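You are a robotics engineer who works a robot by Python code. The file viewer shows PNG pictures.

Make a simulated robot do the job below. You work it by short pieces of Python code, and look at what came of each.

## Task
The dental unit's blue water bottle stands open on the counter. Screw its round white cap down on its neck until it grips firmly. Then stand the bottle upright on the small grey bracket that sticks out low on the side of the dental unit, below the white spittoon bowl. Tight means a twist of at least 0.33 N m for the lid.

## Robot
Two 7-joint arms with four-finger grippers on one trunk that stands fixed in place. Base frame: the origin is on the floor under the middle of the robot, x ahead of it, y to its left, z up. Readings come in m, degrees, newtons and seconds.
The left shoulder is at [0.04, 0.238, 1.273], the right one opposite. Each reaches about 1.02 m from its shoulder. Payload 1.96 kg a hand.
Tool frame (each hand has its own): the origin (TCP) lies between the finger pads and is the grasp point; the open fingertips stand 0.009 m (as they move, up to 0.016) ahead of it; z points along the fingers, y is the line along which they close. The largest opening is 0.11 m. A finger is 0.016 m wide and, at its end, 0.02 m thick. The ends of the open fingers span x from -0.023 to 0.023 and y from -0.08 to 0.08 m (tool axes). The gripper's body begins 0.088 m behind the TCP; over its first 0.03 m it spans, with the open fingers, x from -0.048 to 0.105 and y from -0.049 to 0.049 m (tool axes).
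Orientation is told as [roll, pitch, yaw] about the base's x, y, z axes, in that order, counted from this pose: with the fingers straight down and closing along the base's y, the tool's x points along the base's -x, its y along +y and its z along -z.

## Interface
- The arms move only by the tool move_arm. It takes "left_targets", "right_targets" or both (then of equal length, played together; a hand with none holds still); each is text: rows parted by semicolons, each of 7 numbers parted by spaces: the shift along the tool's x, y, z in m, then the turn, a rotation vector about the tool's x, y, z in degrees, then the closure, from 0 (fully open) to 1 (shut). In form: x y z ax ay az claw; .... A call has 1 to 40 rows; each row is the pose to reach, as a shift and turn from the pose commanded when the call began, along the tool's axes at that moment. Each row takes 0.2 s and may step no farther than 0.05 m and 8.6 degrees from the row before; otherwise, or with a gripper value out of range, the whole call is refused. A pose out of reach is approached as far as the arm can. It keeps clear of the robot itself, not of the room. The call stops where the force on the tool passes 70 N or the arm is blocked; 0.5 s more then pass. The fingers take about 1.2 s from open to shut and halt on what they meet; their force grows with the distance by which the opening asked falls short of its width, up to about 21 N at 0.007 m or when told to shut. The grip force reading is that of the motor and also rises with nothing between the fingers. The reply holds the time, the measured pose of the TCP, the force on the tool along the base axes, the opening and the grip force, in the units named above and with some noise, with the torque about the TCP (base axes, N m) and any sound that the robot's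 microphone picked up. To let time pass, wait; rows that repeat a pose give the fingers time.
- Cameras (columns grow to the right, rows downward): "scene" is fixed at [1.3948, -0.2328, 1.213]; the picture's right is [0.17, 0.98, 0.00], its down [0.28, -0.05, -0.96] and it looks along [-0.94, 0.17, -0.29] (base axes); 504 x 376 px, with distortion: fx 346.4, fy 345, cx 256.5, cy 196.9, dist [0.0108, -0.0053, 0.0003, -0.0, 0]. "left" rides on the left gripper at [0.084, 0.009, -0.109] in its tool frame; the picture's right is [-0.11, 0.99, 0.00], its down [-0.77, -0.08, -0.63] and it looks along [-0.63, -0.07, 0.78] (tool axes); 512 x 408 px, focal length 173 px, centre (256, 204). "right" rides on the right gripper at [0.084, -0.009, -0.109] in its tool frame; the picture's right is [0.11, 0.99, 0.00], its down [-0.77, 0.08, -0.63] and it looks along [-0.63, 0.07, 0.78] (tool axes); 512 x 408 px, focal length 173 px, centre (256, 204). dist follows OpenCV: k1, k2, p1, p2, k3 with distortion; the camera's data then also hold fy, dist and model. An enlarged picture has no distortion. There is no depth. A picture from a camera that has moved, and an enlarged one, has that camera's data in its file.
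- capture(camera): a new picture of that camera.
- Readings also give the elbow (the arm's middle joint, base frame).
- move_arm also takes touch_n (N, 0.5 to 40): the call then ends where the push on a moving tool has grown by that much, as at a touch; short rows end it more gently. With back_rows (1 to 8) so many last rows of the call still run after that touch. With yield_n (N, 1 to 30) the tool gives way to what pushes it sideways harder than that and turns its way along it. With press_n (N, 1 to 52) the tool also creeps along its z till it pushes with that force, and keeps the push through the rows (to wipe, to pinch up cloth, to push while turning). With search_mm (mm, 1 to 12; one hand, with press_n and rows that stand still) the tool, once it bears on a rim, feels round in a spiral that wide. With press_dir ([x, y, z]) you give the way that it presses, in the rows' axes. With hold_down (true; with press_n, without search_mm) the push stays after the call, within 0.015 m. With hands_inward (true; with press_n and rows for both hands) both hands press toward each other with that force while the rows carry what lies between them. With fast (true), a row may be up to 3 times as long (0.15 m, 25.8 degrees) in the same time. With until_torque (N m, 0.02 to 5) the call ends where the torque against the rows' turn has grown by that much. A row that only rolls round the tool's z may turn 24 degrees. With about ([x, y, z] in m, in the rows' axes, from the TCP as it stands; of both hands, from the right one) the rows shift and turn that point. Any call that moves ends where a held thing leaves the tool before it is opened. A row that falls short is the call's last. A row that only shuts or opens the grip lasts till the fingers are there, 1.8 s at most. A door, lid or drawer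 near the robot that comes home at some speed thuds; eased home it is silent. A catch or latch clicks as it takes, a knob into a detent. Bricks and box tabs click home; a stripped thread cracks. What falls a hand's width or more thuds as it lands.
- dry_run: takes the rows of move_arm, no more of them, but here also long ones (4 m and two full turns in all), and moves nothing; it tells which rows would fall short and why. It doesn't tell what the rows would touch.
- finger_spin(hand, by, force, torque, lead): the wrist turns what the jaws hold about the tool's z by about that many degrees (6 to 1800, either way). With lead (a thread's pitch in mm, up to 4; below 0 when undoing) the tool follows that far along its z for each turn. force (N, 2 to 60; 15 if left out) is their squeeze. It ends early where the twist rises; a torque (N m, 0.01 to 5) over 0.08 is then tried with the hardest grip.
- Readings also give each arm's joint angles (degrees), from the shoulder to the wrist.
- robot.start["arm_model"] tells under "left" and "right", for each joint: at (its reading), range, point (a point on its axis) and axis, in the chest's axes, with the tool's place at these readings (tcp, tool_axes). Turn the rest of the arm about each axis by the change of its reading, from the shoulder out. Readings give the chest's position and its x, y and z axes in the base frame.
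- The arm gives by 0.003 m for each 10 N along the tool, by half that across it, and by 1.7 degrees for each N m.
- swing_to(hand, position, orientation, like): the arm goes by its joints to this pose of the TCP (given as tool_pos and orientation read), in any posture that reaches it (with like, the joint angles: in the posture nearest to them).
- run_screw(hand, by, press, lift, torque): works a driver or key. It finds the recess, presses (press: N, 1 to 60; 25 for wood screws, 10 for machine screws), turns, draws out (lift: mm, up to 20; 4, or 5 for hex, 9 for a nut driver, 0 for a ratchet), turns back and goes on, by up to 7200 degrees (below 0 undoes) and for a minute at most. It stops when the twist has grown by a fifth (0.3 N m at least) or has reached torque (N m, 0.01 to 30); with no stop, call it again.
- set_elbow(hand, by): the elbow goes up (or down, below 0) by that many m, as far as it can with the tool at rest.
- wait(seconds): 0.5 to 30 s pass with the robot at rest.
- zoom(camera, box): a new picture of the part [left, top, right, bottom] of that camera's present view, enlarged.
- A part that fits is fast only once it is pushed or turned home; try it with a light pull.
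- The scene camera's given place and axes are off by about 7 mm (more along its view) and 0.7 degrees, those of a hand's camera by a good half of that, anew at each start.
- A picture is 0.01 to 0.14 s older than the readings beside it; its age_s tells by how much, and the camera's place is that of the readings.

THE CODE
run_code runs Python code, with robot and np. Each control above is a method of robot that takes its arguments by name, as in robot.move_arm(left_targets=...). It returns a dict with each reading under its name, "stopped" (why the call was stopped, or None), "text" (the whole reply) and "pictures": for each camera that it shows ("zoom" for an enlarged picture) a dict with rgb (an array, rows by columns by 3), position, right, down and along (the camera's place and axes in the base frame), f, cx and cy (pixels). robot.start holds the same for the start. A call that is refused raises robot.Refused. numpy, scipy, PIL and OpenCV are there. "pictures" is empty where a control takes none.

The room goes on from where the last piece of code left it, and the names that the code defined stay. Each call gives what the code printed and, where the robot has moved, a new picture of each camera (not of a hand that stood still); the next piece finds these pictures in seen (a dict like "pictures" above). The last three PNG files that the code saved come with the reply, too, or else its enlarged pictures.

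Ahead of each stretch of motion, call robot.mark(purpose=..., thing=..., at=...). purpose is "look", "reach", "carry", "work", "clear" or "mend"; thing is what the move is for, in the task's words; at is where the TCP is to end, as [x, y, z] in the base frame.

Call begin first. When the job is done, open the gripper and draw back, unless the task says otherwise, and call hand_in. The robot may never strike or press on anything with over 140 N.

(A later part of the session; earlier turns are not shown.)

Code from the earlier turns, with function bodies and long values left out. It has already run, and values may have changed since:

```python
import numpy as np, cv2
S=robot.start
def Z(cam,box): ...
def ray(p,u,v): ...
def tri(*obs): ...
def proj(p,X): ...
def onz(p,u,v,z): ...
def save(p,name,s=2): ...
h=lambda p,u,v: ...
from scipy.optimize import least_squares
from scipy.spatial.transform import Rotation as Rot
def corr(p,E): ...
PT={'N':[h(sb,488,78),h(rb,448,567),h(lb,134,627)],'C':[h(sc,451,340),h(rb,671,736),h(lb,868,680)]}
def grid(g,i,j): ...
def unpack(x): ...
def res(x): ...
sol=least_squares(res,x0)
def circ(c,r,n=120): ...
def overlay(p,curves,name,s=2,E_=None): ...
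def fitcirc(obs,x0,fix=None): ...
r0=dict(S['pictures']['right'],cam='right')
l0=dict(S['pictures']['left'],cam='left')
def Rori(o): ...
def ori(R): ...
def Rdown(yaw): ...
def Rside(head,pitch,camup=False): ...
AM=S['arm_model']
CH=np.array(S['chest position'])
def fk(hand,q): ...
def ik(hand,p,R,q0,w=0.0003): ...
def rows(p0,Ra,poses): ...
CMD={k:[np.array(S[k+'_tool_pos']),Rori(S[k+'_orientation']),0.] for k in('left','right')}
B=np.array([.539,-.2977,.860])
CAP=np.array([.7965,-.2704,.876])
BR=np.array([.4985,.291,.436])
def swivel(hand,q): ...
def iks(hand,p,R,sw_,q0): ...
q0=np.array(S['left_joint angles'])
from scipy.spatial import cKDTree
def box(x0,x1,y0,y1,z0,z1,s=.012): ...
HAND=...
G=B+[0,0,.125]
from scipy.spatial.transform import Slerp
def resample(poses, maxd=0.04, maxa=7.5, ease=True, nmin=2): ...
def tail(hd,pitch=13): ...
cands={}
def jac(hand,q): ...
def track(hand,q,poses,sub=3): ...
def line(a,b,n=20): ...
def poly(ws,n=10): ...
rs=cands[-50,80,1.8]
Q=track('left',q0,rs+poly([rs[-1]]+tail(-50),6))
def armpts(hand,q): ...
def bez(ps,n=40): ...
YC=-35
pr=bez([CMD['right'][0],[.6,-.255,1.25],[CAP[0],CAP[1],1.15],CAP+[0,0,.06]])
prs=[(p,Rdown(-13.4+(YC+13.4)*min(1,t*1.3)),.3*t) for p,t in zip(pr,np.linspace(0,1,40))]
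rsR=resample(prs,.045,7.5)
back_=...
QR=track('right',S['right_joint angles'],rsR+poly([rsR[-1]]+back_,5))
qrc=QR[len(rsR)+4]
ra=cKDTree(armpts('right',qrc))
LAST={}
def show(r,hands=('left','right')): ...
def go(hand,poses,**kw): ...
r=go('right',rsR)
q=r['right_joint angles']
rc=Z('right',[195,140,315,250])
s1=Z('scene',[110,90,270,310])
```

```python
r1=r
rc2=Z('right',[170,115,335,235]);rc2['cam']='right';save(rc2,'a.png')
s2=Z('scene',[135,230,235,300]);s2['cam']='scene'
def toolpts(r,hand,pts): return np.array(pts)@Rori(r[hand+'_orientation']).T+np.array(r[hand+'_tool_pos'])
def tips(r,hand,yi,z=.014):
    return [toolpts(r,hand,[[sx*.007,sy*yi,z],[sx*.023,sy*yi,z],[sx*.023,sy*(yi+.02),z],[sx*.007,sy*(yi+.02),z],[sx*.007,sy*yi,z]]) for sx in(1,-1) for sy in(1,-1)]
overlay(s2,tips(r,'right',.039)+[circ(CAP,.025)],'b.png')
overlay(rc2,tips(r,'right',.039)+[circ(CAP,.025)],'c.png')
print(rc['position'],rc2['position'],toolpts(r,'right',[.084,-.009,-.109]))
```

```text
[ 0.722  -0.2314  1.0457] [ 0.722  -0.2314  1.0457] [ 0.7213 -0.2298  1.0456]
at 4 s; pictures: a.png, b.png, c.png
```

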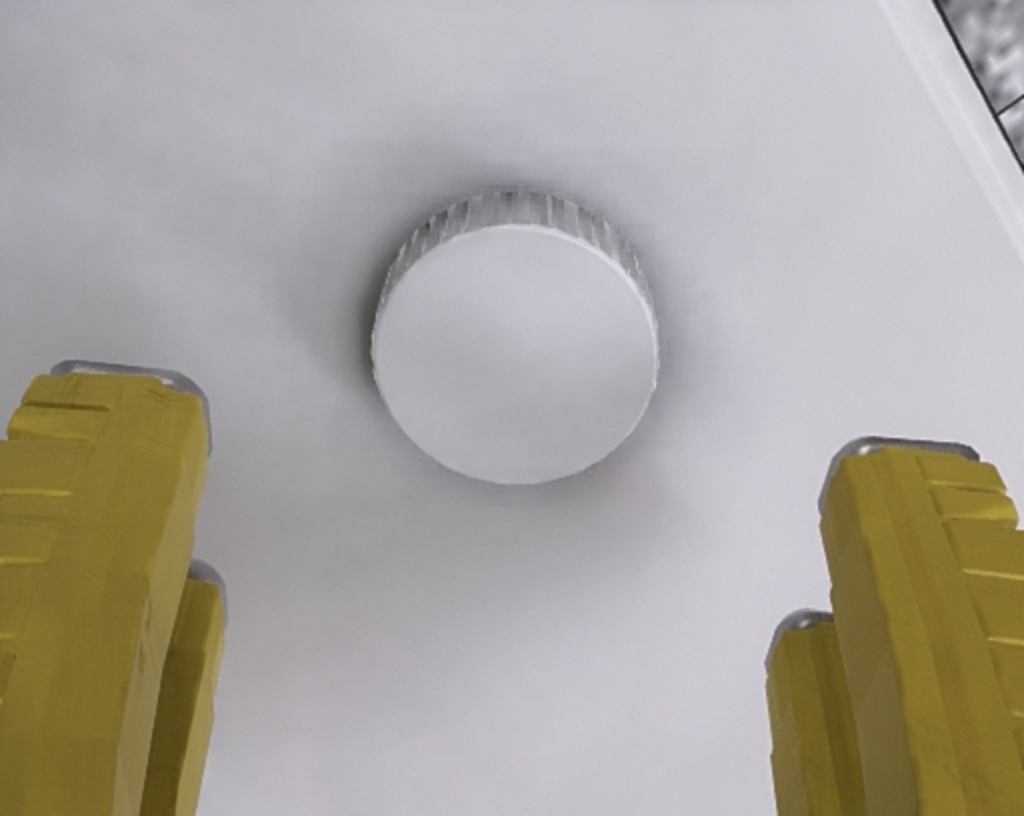

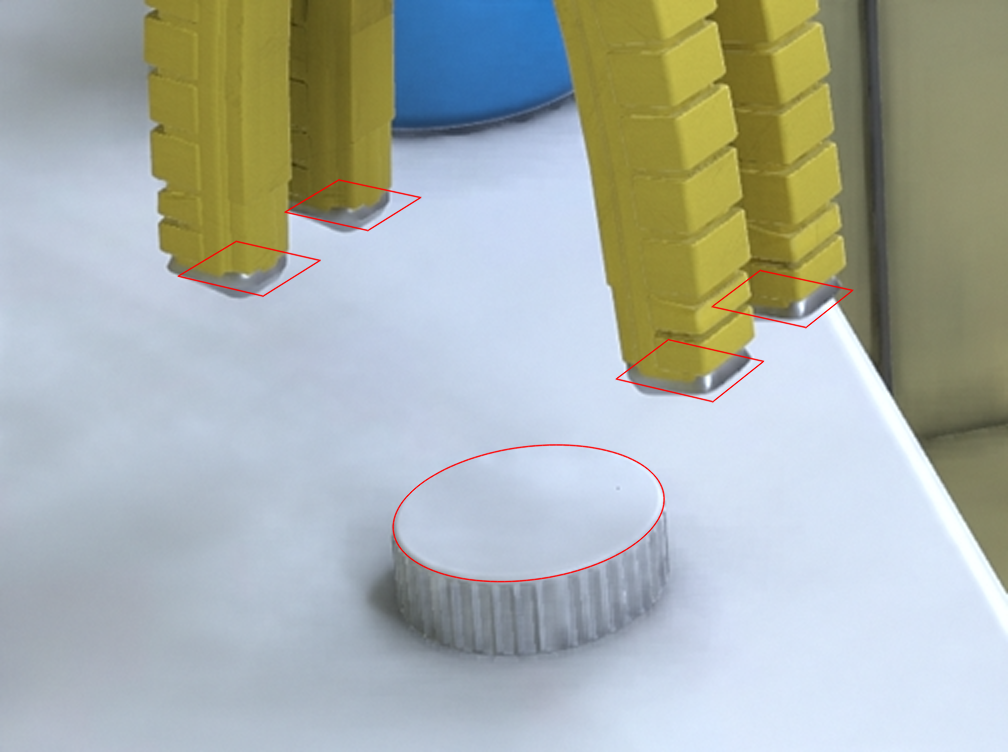

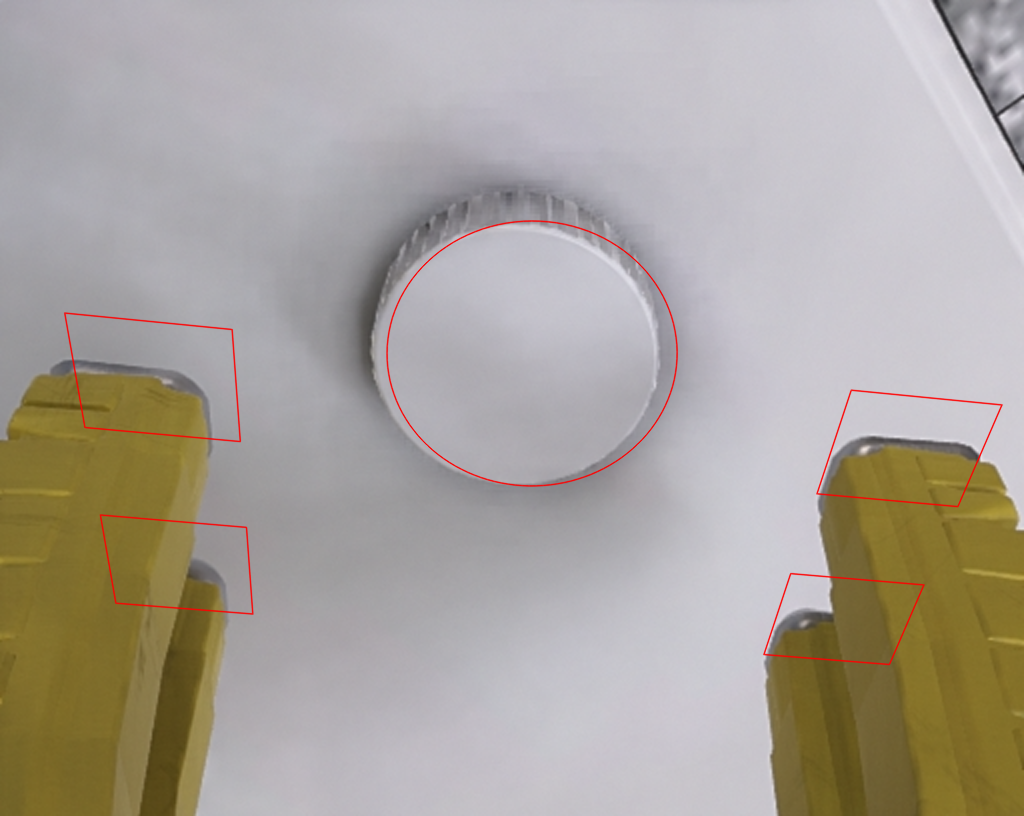

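```python
l1=Z('left',[0,150,220,330]);l1['cam']='left'
overlay(l1,[armpts('right',r1['right_joint angles'])[30:]],'a.png')
print(robot.dry_run(right_targets=rows(*CMD['right'][:2],[([.795,-.269,.8775],Rdown(YC),.3)]))['text'])
```

```text
every row is in reach
at 4 s; pictures: scene, a.png
```

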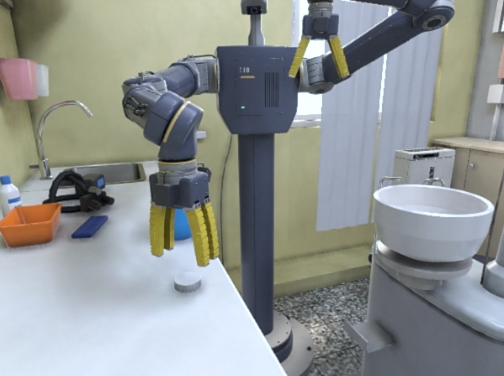

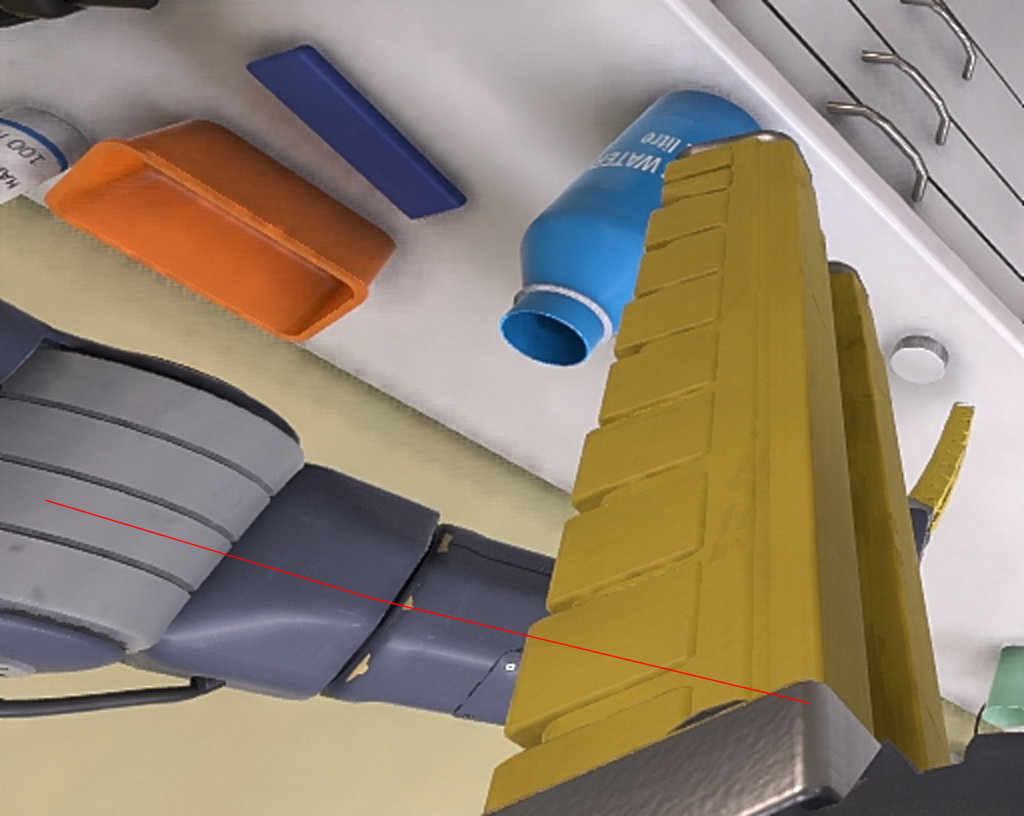

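```python
tg=np.array([.7955,-.269,.8775])
a=CMD['right'][0]
ps=[(np.r_[tg[:2],z],Rdown(YC),c) for z,c in((.922,.3),(.902,.33),(.887,.36),(.880,.38),(.8775,.38))]+[(tg,Rdown(YC),1)]
r=go('right',ps);show(r,('right',));r2=r
rc3=Z('right',[185,135,325,245]);rc3['cam']='right'
s3=Z('scene',[140,240,230,305]);s3['cam']='scene'
overlay(s3,tips(r,'right',.025,.015)+[circ(CAP,.025)],'b.png')
save(rc3,'a.png')
```

```text
stopped: None t 6.7
  right_tool_pos [0.7957, -0.269, 0.8778]
  right_orientation [0.1, 0.1, -35.1]
  right_contact_force [1.2, 0.2, 1.9]
  right_torque [0.03, 0.07, 0.01]
  right_opening 0.0421
  right_finger_force 20.7
  right_joint angles [75.9, 16.0, -83.1, 31.6, -128.4, 95.9, -158.4]
  right_elbow [0.4622, -0.3291, 1.1728]
  right joints allow a turn about the tool's z of [340.0, -10.0]
at 7 s; pictures: scene, right, b.png, a.png
```

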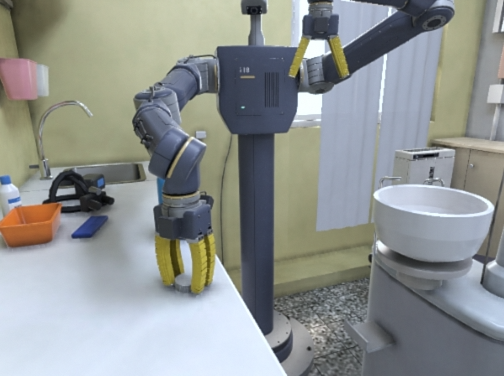

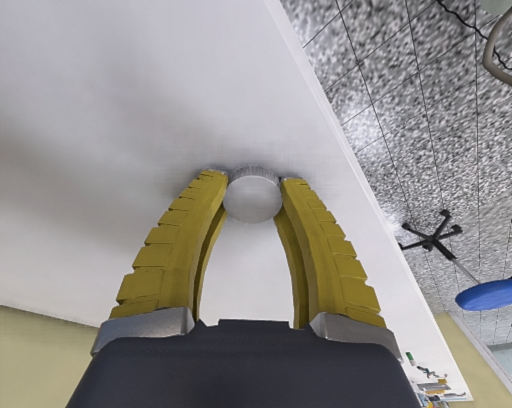

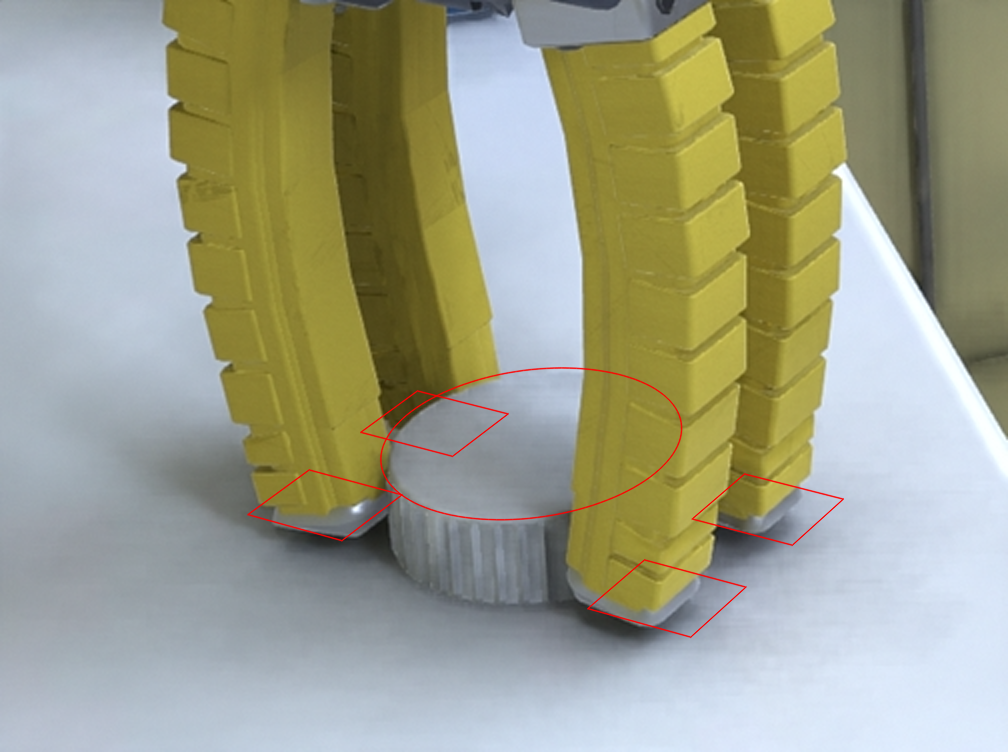

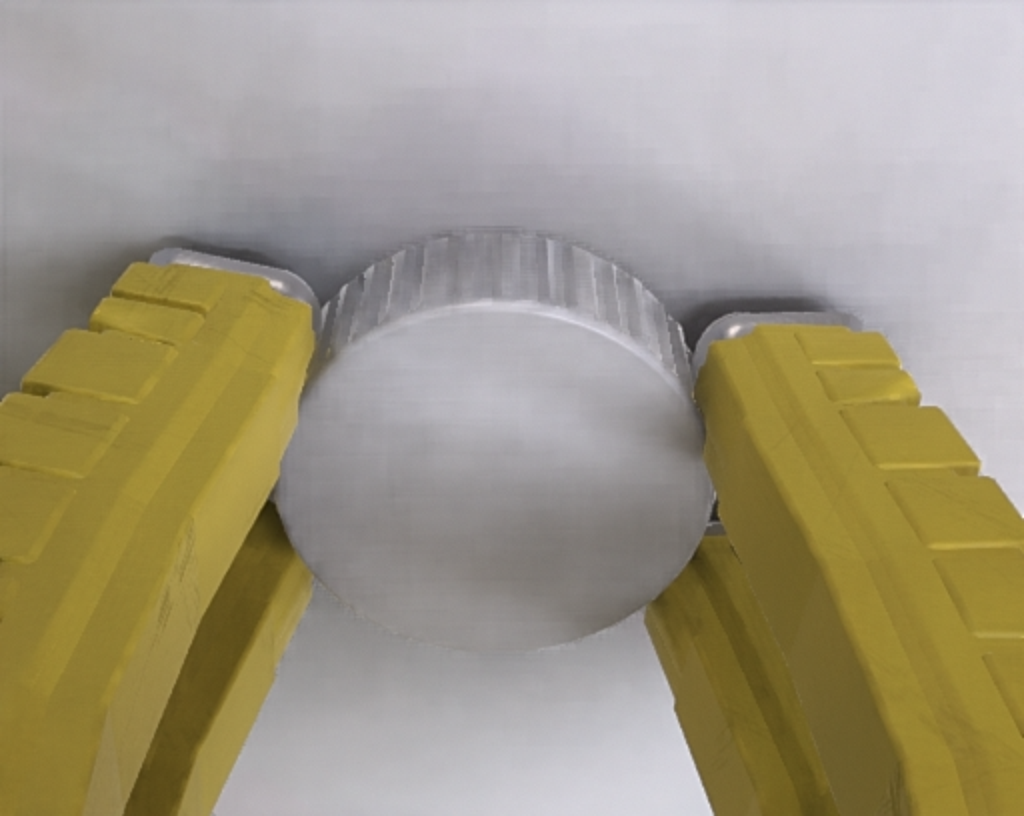

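```python
YH=0
HOV=np.array([B[0]-.0005,B[1]+.001,1.112])
pc=bez([CMD['right'][0],CMD['right'][0]+[0,0,.12],[.74,-.275,1.15],[.62,-.29,1.15],HOV])
pcs=[(p,Rdown(YC+(YH-YC)*np.clip((t-.25)/.75,0,1)),1) for p,t in zip(pc,np.linspace(0,1,40))]
rsC=resample(pcs,.042,7.5);print(len(rsC),np.array([p for p,_,_ in rsC]))
print(robot.dry_run(right_targets=rows(*CMD['right'][:2],rsC))['text'])
QR=track('right',r2['right_joint angles'],rsC);print(np.round(QR[:,6]))
rhH=cKDTree(HAND@Rdown(YH).T+HOV);ra=cKDTree(armpts('right',r2['right_joint angles']))
SP=cKDTree(np.vstack([np.linspace([.4095,.3256,.68],[.4095,.3256,.966],20),np.linspace([.4095,.3256,.966],[.486,.347,.966],8),circ([.6,.364,.938],.146),circ([.6,.364,.86],.14),circ([.6,.364,.8],.11),circ([.59,.368,.75],.13)]))
for hd,back in((-50,.14),(-50,.18),(-58,.14),(-58,.18),(-65,.14)):
  for sw_ in(45,65,80,90):
    Rg=Rside(hd,13,True)
    q1,e=iks('left',G-Rg[:,2]*back,Rg,sw_,[50,0,-80,100,17,-70,-100])
    d1=[];d2=[];d3=[];dev=[]
    for t in np.linspace(0,1,21):
        qq=q0*(1-t)+q1*t;p,R,pts=fk('left',qq);d1.append(ra.query(HAND@R.T+p)[0].min()-.055);d2.append(rhH.query(HAND@R.T+p)[0].min());d3.append(SP.query(armpts('left',qq))[0].min()-.06)
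        a=CMD['left'][0];b=G-Rg[:,2]*back;u=(b-a)/np.linalg.norm(b-a);dev.append(np.linalg.norm(np.cross(p-a,u)))
    print(hd,back,sw_,np.round(q1),'now',round(min(d1),3),'hover',round(min(d2),3),'spout',round(min(d3),3),'dev',round(max(dev),3),fk('left',q1)[2][3])
```

```text
13 [[ 0.7951 -0.269   0.8929]
 [ 0.7925 -0.2693  0.9235]
 [ 0.7858 -0.2701  0.9613]
 [ 0.7749 -0.2713  0.9981]
 [ 0.7596 -0.2731  1.0333]
 [ 0.7393 -0.2754  1.0657]
 [ 0.7132 -0.2784  1.0937]
 [ 0.6816 -0.282   1.115 ]
 [ 0.6455 -0.286   1.1273]
 [ 0.6075 -0.2901  1.1299]
 [ 0.5722 -0.2937  1.1242]
 [ 0.5495 -0.2958  1.1167]
 [ 0.5385 -0.2967  1.112 ]]
every row is in reach
[-158. -156. -155. -153. -155. -156. -158. -159. -160. -161. -161. -161. -161.]
-50 0.14 45 [  37.   11.  -74.  125.   11.  -70. -115.] now 0.003 hover 0.016 spout -0.014 dev 0.198 [0.3115 0.2922 0.9277]
-50 0.14 65 [ 53.  13. -90. 125.   8. -74. -91.] now 0.011 hover 0.009 spout -0.009 dev 0.177 [0.3879 0.3073 1.008 ]
-50 0.14 80 [  64.   12. -102.  125.    7.  -79.  -74.] now 0.015 hover 0.007 spout 0.057 dev 0.165 [0.4332 0.2984 1.0783]
-50 0.14 90 [  72.   10. -110.  125.    7.  -82.  -63.] now 0.015 hover 0.005 spout 0.11 dev 0.16 [0.456  0.2831 1.1273]
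-50 0.18 45 [  35.   14.  -74.  132.   12.  -74. -114.] now 0.019 hover 0.043 spout -0.009 dev 0.199 [0.2996 0.3151 0.9229]
-50 0.18 65 [ 52.  16. -91. 132.   8. -79. -91.] now 0.024 hover 0.036 spout -0.011 dev 0.178 [0.3797 0.33   1.0043]
-50 0.18 80 [  64.   15. -103.  132.    7.  -84.  -74.] now 0.029 hover 0.027 spout 0.05 dev 0.167 [0.4279 0.3201 1.0755]
-50 0.18 90 [  72.   12. -111.  132.    8.  -88.  -63.] now 0.029 hover 0.02 spout 0.102 dev 0.162 [0.4525 0.3036 1.1251]
-58 0.14 45 [  36.   14.  -68.  124.   22.  -57. -130.] now 0.026 hover 0.025 spout -0.011 dev 0.202 [0.3077 0.3199 0.9301]
-58 0.14 65 [  52.   18.  -85.  124.   11.  -57. -105.] now 0.035 hover 0.015 spout -0.007 dev 0.172 [0.3801 0.345  1.0103]
-58 0.14 80 [ 64.  18. -98. 124.   4. -60. -86.] now 0.043 hover 0.012 spout 0.052 dev 0.153 [0.4251 0.3426 1.0804]
-58 0.14 90 [  72.   16. -107.  124.    0.  -62.  -73.] now 0.043 hover 0.008 spout 0.098 dev 0.144 [0.4488 0.3307 1.1293]
-58 0.18 45 [  34.   18.  -66.  130.   24.  -60. -131.] now 0.048 hover 0.056 spout -0.003 dev 0.204 [0.2917 0.3473 0.9256]
-58 0.18 65 [  50.   22.  -84.  130.   12.  -60. -106.] now 0.053 hover 0.046 spout 0.001 dev 0.174 [0.3667 0.375  1.0071]
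-58 0.18 80 [ 63.  22. -98. 130.   4. -62. -87.] now 0.061 hover 0.041 spout 0.047 dev 0.155 [0.4144 0.3734 1.0784]
-58 0.18 90 [  71.   20. -107.  130.    1.  -65.  -74.] now 0.061 hover 0.039 spout 0.09 dev 0.146 [0.4403 0.3616 1.1282]
-65 0.14 45 [  36.   16.  -63.  120.   36.  -49. -147.] now 0.047 hover 0.027 spout -0.009 dev 0.208 [0.3082 0.3354 0.9345]
-65 0.14 65 [  52.   21.  -81.  120.   19.  -43. -120.] now 0.053 hover 0.027 spout -0.004 dev 0.172 [0.3752 0.3678 1.0142]
-65 0.14 80 [ 64.  21. -95. 120.   4. -43. -97.] now 0.064 hover 0.018 spout 0.051 dev 0.145 [0.4183 0.3704 1.0839]
-65 0.14 90 [  72.   20. -105.  120.   -4.  -45.  -81.] now 0.062 hover 0.015 spout 0.093 dev 0.13 [0.4418 0.3616 1.1325]
at 7 s; pictures: scene
```

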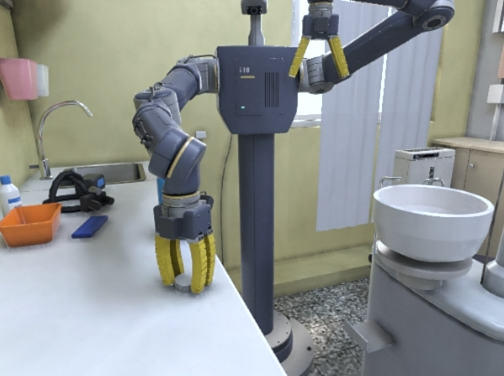

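```python
HD=-58;PITCH=13
Rg=Rside(HD,PITCH,True);PRE=G-Rg[:,2]*.18
q1,e=iks('left',PRE,Rg,84,[50,0,-80,100,17,-70,-100]);print(q1,ori(Rg),PRE)
robot.mark(purpose='reach',thing='blue water bottle',at=G.tolist())
r=robot.swing_to(hand='left',position=PRE.tolist(),orientation=ori(Rg).tolist(),like=q1.tolist());show(r);r3=r
CMD['left']=[PRE.copy(),Rg,0.]
```

```text
[  66.3717   21.3159 -101.8691  129.8819    2.7184  -63.2361  -81.4754] [ -0.  77. 122.] [ 0.4461 -0.149   1.0255]
stopped: None t 12.0
  left_tool_pos [0.4467, -0.1502, 1.0265]
  left_orientation [1.1, 77.2, 123.2]
  left_contact_force [0.5, 0.0, -0.3]
  left_torque [0.0, -0.04, -0.02]
  left_opening 0.11
  left_finger_force 0.1
  left_joint angles [65.5, 21.5, -100.9, 130.1, 3.2, -63.2, -82.4]
  left_elbow [0.4242, 0.3692, 1.0935]
  right_tool_pos [0.7956, -0.2689, 0.8777]
  right_orientation [0.1, 0.1, -35.1]
  right_contact_force [-0.1, 0.5, 1.8]
  right_torque [0.02, 0.01, 0.02]
  right_opening 0.0421
  right_finger_force 20.1
  right_joint angles [75.9, 16.0, -83.2, 31.6, -128.4, 95.9, -158.4]
  right_elbow [0.4622, -0.3291, 1.1728]
at 12 s; pictures: scene, left
```

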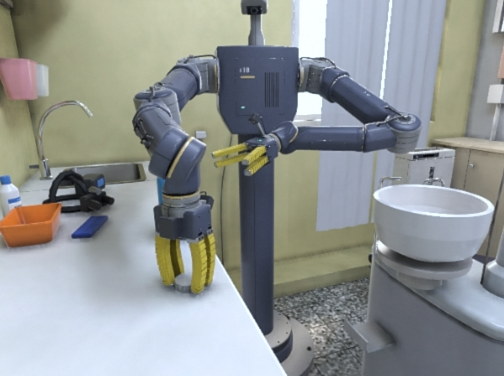

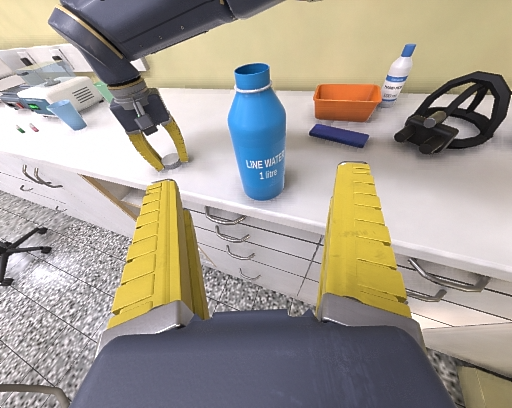

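```python
def bottle(b,R=np.eye(3)): return [(circ([0,0,z],r_)@R.T+b) for z,r_ in[(.209,.022),(.1915,.025),(.148,.044),(.003,.043)]]
l2=Z('left',[180,55,340,205]);l2['cam']='left';overlay(l2,bottle(B),'a.png')
l3=Z('left',[120,130,390,260]);l3['cam']='left';overlay(l3,tips(r3,'left',.061,.006),'b.png')
s4=Z('scene',[200,100,310,185]);s4['cam']='scene';overlay(s4,[toolpts(r3,'left',[[.105,.009,-.088],[.084,.009,-.109],[0,0,-.109],[0,0,0]])]+tips(r3,'left',.061,.006),'c.png')
print(Rot.from_matrix(Rg.T@Rori(r3['left_orientation'])).as_rotvec(degrees=True))
Rb=Rside(62,13,True)
T2=[(G,Rg,0),([.54,-.15,1.0],Rside(-45,13,True),0),([.56,-.03,.82],Rside(-10,13,True),0),([.52,.1,.66],Rside(30,13,True),0),([.49,.2,.615],Rside(52,13,True),0),(BR+[0,0,.175],Rb,0),(BR+[0,0,.12],Rb,0),(BR+[0,0,.13]-Rb[:,2]*.1,Rb,0)]
print(robot.dry_run(left_targets=rows(*CMD['left'][:2],T2))['text'])
for q in track('left',r3['left_joint angles'],poly([CMD['left']]+T2,6))[5::3]: print(np.round(q),round(swivel('left',q)),fk('left',q)[2][3],round(SP.query(armpts('left',q))[0].min()-.06,3))
```

```text
[ 0.0697  0.2026 -0.266 ]
every row is in reach
[  66.    3. -100.   98.   -1.  -47.  -82.] 82 [0.4438 0.2304 1.0915] 0.101
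[ 65.   9. -99. 107.   1. -56. -81.] 81 [0.438  0.2792 1.0832] 0.068
[ 63.  19. -97. 118.   3. -66. -80.] 79 [0.4195 0.3494 1.0733] 0.043
[ 51.  20. -95. 114.  -5. -78. -74.] 72 [0.3703 0.3563 1.0028] -0.013
[ 37.  18. -90. 102. -15. -89. -62.] 61 [0.2968 0.3458 0.9289] 0.044
[ 27.  15. -83.  92. -19. -99. -52.] 50 [0.2392 0.3237 0.8872] 0.1
[  17.    8.  -71.   71.  -22. -108.  -36.] 34 [0.1792 0.2658 0.854 ] 0.166
[  15.    6.  -66.   67.  -22. -112.  -31.] 30 [0.165  0.2575 0.8491] 0.175
[  13.    4.  -57.   59.  -20. -116.  -23.] 25 [0.1556 0.2433 0.8461] 0.178
[  13.    6.  -54.   59.  -19. -116.  -23.] 27 [0.1587 0.2558 0.8472] 0.16
[  14.    8.  -50.   58.  -17. -116.  -22.] 30 [0.1663 0.273  0.8505] 0.127
[  15.    6.  -51.   50.  -18. -112.  -19.] 31 [0.177  0.2582 0.8529] 0.129
[  19.    2.  -53.   36.  -19. -106.  -13.] 33 [0.1997 0.2251 0.8607] 0.134
[  15.    1.  -52.   43.  -19. -112.  -14.] 26 [0.1773 0.22   0.853 ] 0.163
[  12.   -2.  -50.   50.  -20. -120.  -15.] 15 [0.1489 0.2004 0.846 ] 0.207
at 12 s; pictures: scene, a.png, b.png, c.png
```

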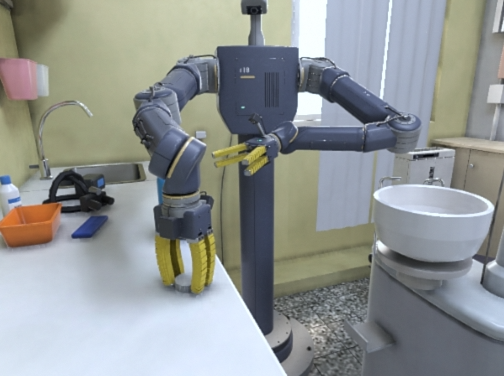

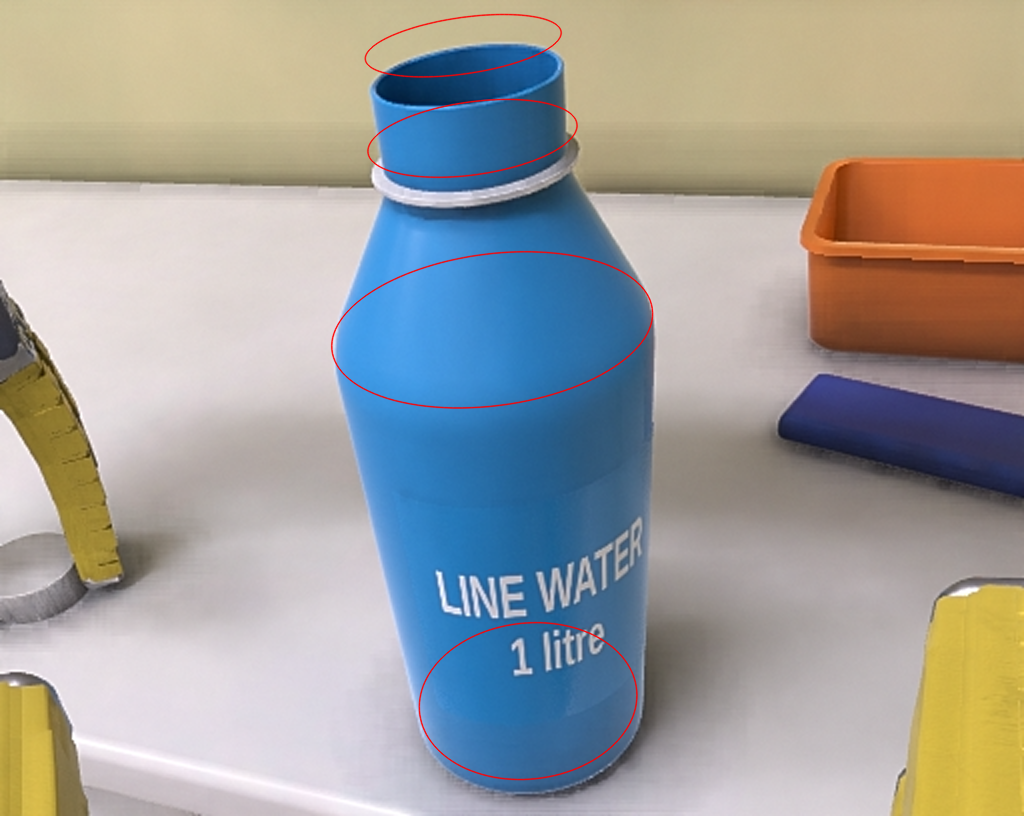

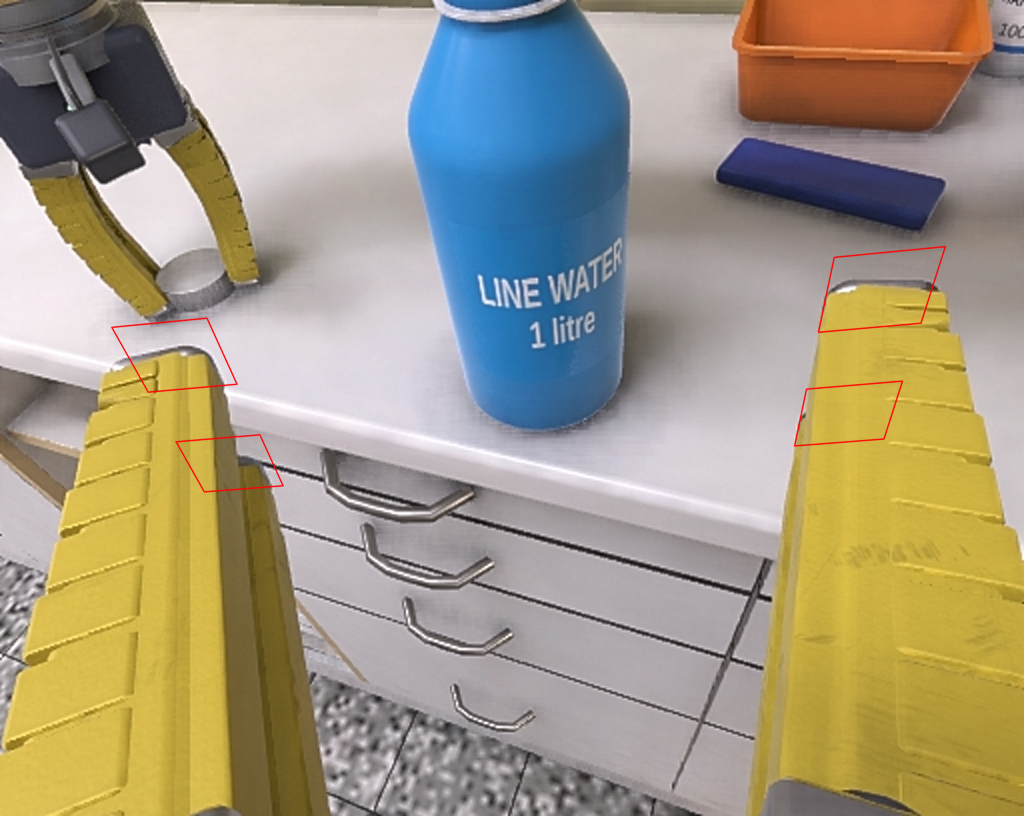

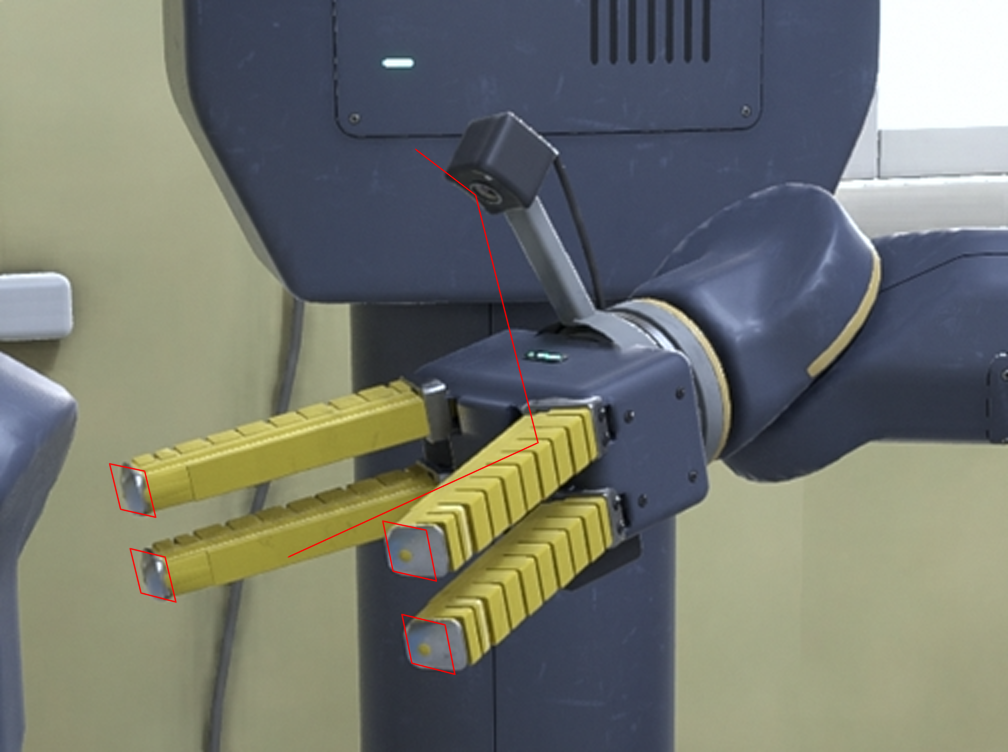

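```python
PT['N']=PT['N'][:3]+[h(l2,468,75)];PT['C']=PT['C'][:3]+[h(rc2,516,354)]
KN2=[(h(l3,163,352),toolpts(r3,'left',[.0225,-.0695,.003]),.008),(h(l3,884,280),toolpts(r3,'left',[.0225,.0695,.003]),.008),
(h(rc2,128,364),toolpts(r1,'right',[.0225,-.049,.011]),.008),(h(rc2,910,438),toolpts(r1,'right',[.0225,.049,.011]),.008)]
for uv,t in zip([(134,489),(155,574),(412,549),(431,644)],[(.015,.07),(-.015,.07),(.015,-.07),(-.015,-.07)]): KN2.append((h(s4,*uv),toolpts(r3,'left',[*t,.006]),.0012))
for uv,t in zip([(228,268),(337,205),(688,366),(784,292)],[(-.015,-.049),(.015,-.049),(-.015,.049),(.015,.049)]): KN2.append((h(s2,*uv),toolpts(r1,'right',[*t,.0125]),.002))
def res2(x):
    E_=unpack(x)[0];r=list(res(x))
    for o,X,s in KN2: r+=list((proj(corr(o[0],E_),X)-o[1:])/o[0]['f']/s)
    return np.array(r)
sol2=least_squares(res2,sol.x,loss='soft_l1',f_scale=2);E2,g2,P2=unpack(sol2.x)
print(sol2.cost,np.round(sol2.fun,1));print(E2,g2);print(P2)
print(Rori(r3['left_orientation']).T@(l2['position']-r3['left_tool_pos']),Rori(S['left_orientation']).T@(l0['position']-S['left_tool_pos']))
print(Rori(r1['right_orientation']).T@(rc2['position']-r1['right_tool_pos']),Rori(S['right_orientation']).T@(r0['position']-S['right_tool_pos']))
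```

```text
22.605464490339934 [-0.4  0.3  0.5 -0.2 -1.1  0.8  1.1 -1.5 -0.5  0.7  0.6  0.1  0.1 -0.1 -0.1 -0.2 -0.2 -0.1  1.9  0.8 -0.3  0.1  0.3  0.6  0.4 -0.1  0.3 -0.1  0.
 -0.4 -0.5 -0.2  0.1  0.2  0.3  0.2  0.7 -0.2 -0.8  0.3 -0.3  0.1 -0.3 -0.2  0.5  0.   0.4 -0.   0.1 -0.1 -0.3  0.  -0.6 -0.2 -0.8 -0.   1.2  0.
  0.8 -0.4 -0.2 -0.1  0.3  0.3  0.2  0.  -0.2 -0.3 -0.1  0.4  0.8 -0.1  0.6  0.7 -1.4 -0.3  0.4 -0.4 -0.4  1.3 -0.   0.1  0.4 -0.6  1.3 -0.4  0.6
  1.2 -0.7  0.5 -0.5 -0.5  0.3  0.6 -0.8 -1.1 -0.5 -0.6 -0.5  0.4 -0.4 -0.7  0.8 -0.6 -0.2  0.  -1.  -0.8 -0.6  0.   0.1 -0.5  0.3 -0.4 -0.3  0.1
 -0.5  0.1 -1.4  0.1 -1.5 -0.2  1.5 -0.5  1.  -0.6 -0.8  0.3 -1.1  0.6]
{'scene': array([-0.0022,  0.0015,  0.0039, -0.0018, -0.0092,  0.0067]), 'right': array([ 0.0033, -0.0044, -0.0019,  0.0033,  0.0028,  0.0003]), 'left': array([ 0.0004, -0.0003, -0.0006, -0.0009, -0.0011, -0.0005])} [0.4999 0.3062 0.1854 0.2026]
{'N': array([ 0.5353, -0.2954,  1.0673]), 'C': array([ 0.7923, -0.2689,  0.8745]), 'kA': array([0.4463, 0.2235, 0.4696]), 'kB': array([0.5625, 0.2446, 0.4698]), 'kC': array([0.4274, 0.3358, 0.4366]), 'kD': array([0.541 , 0.358 , 0.4366]), 'spout': array([0.4825, 0.3473, 0.9665])}
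[ 0.0818  0.0086 -0.1092] [ 0.0831  0.0096 -0.109 ]
[ 0.0825 -0.0099 -0.1091] [ 0.0831 -0.0099 -0.1098]
at 12 s; pictures: none, as the robot has not moved
```

```python
E=E2;P=P2
B=np.array([.536,-.2958,.8585]);G=B+[0,0,.125];BR=np.array([.494,.292,.4366])
HOV=np.array([B[0],B[1],1.11])
pc=bez([CMD['right'][0],CMD['right'][0]+[0,0,.12],[.74,-.275,1.15],[.62,-.29,1.15],HOV])
pcs=[(p,Rdown(YC+(YH-YC)*np.clip((t-.25)/.75,0,1)),1) for p,t in zip(pc,np.linspace(0,1,40))]
rsC=resample(pcs,.042,7.5)
robot.mark(purpose='carry',thing='round white cap',at=HOV.tolist())
r=go('right',rsC);show(r);r4=r
r5z=Z('right',[185,115,325,235]);r5z['cam']='right';overlay(r5z,bottle(B),'a.png')
s5=Z('scene',[140,120,210,180]);s5['cam']='scene';overlay(s5,bottle(B),'b.png')
l5=Z('left',[200,20,300,105]);l5['cam']='left';overlay(l5,bottle(B),'c.png')
```

```text
stopped: None t 15.1
  left_tool_pos [0.4467, -0.1501, 1.0265]
  left_orientation [0.9, 77.0, 123.1]
  left_contact_force [0.5, -0.1, -0.6]
  left_torque [0.0, -0.01, 0.01]
  left_opening 0.11
  left_finger_force 0.1
  left_joint angles [65.6, 21.5, -100.9, 130.1, 3.2, -63.2, -82.5]
  left_elbow [0.4242, 0.3692, 1.0935]
  right_tool_pos [0.5341, -0.296, 1.1106]
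  right_orientation [-0.1, 0.0, -0.2]
  right_contact_force [-0.6, 0.6, -0.4]
  right_torque [-0.01, 0.01, 0.04]
  right_opening 0.0413
  right_finger_force 20.6
  right_joint angles [94.3, 52.9, -85.6, 111.6, -124.8, 118.6, -160.9]
  right_elbow [0.333, -0.5741, 1.2986]
  right joints allow a turn about the tool's z of [360.0, -10.0]
at 15 s; pictures: scene, right, a.png, b.png, c.png
```

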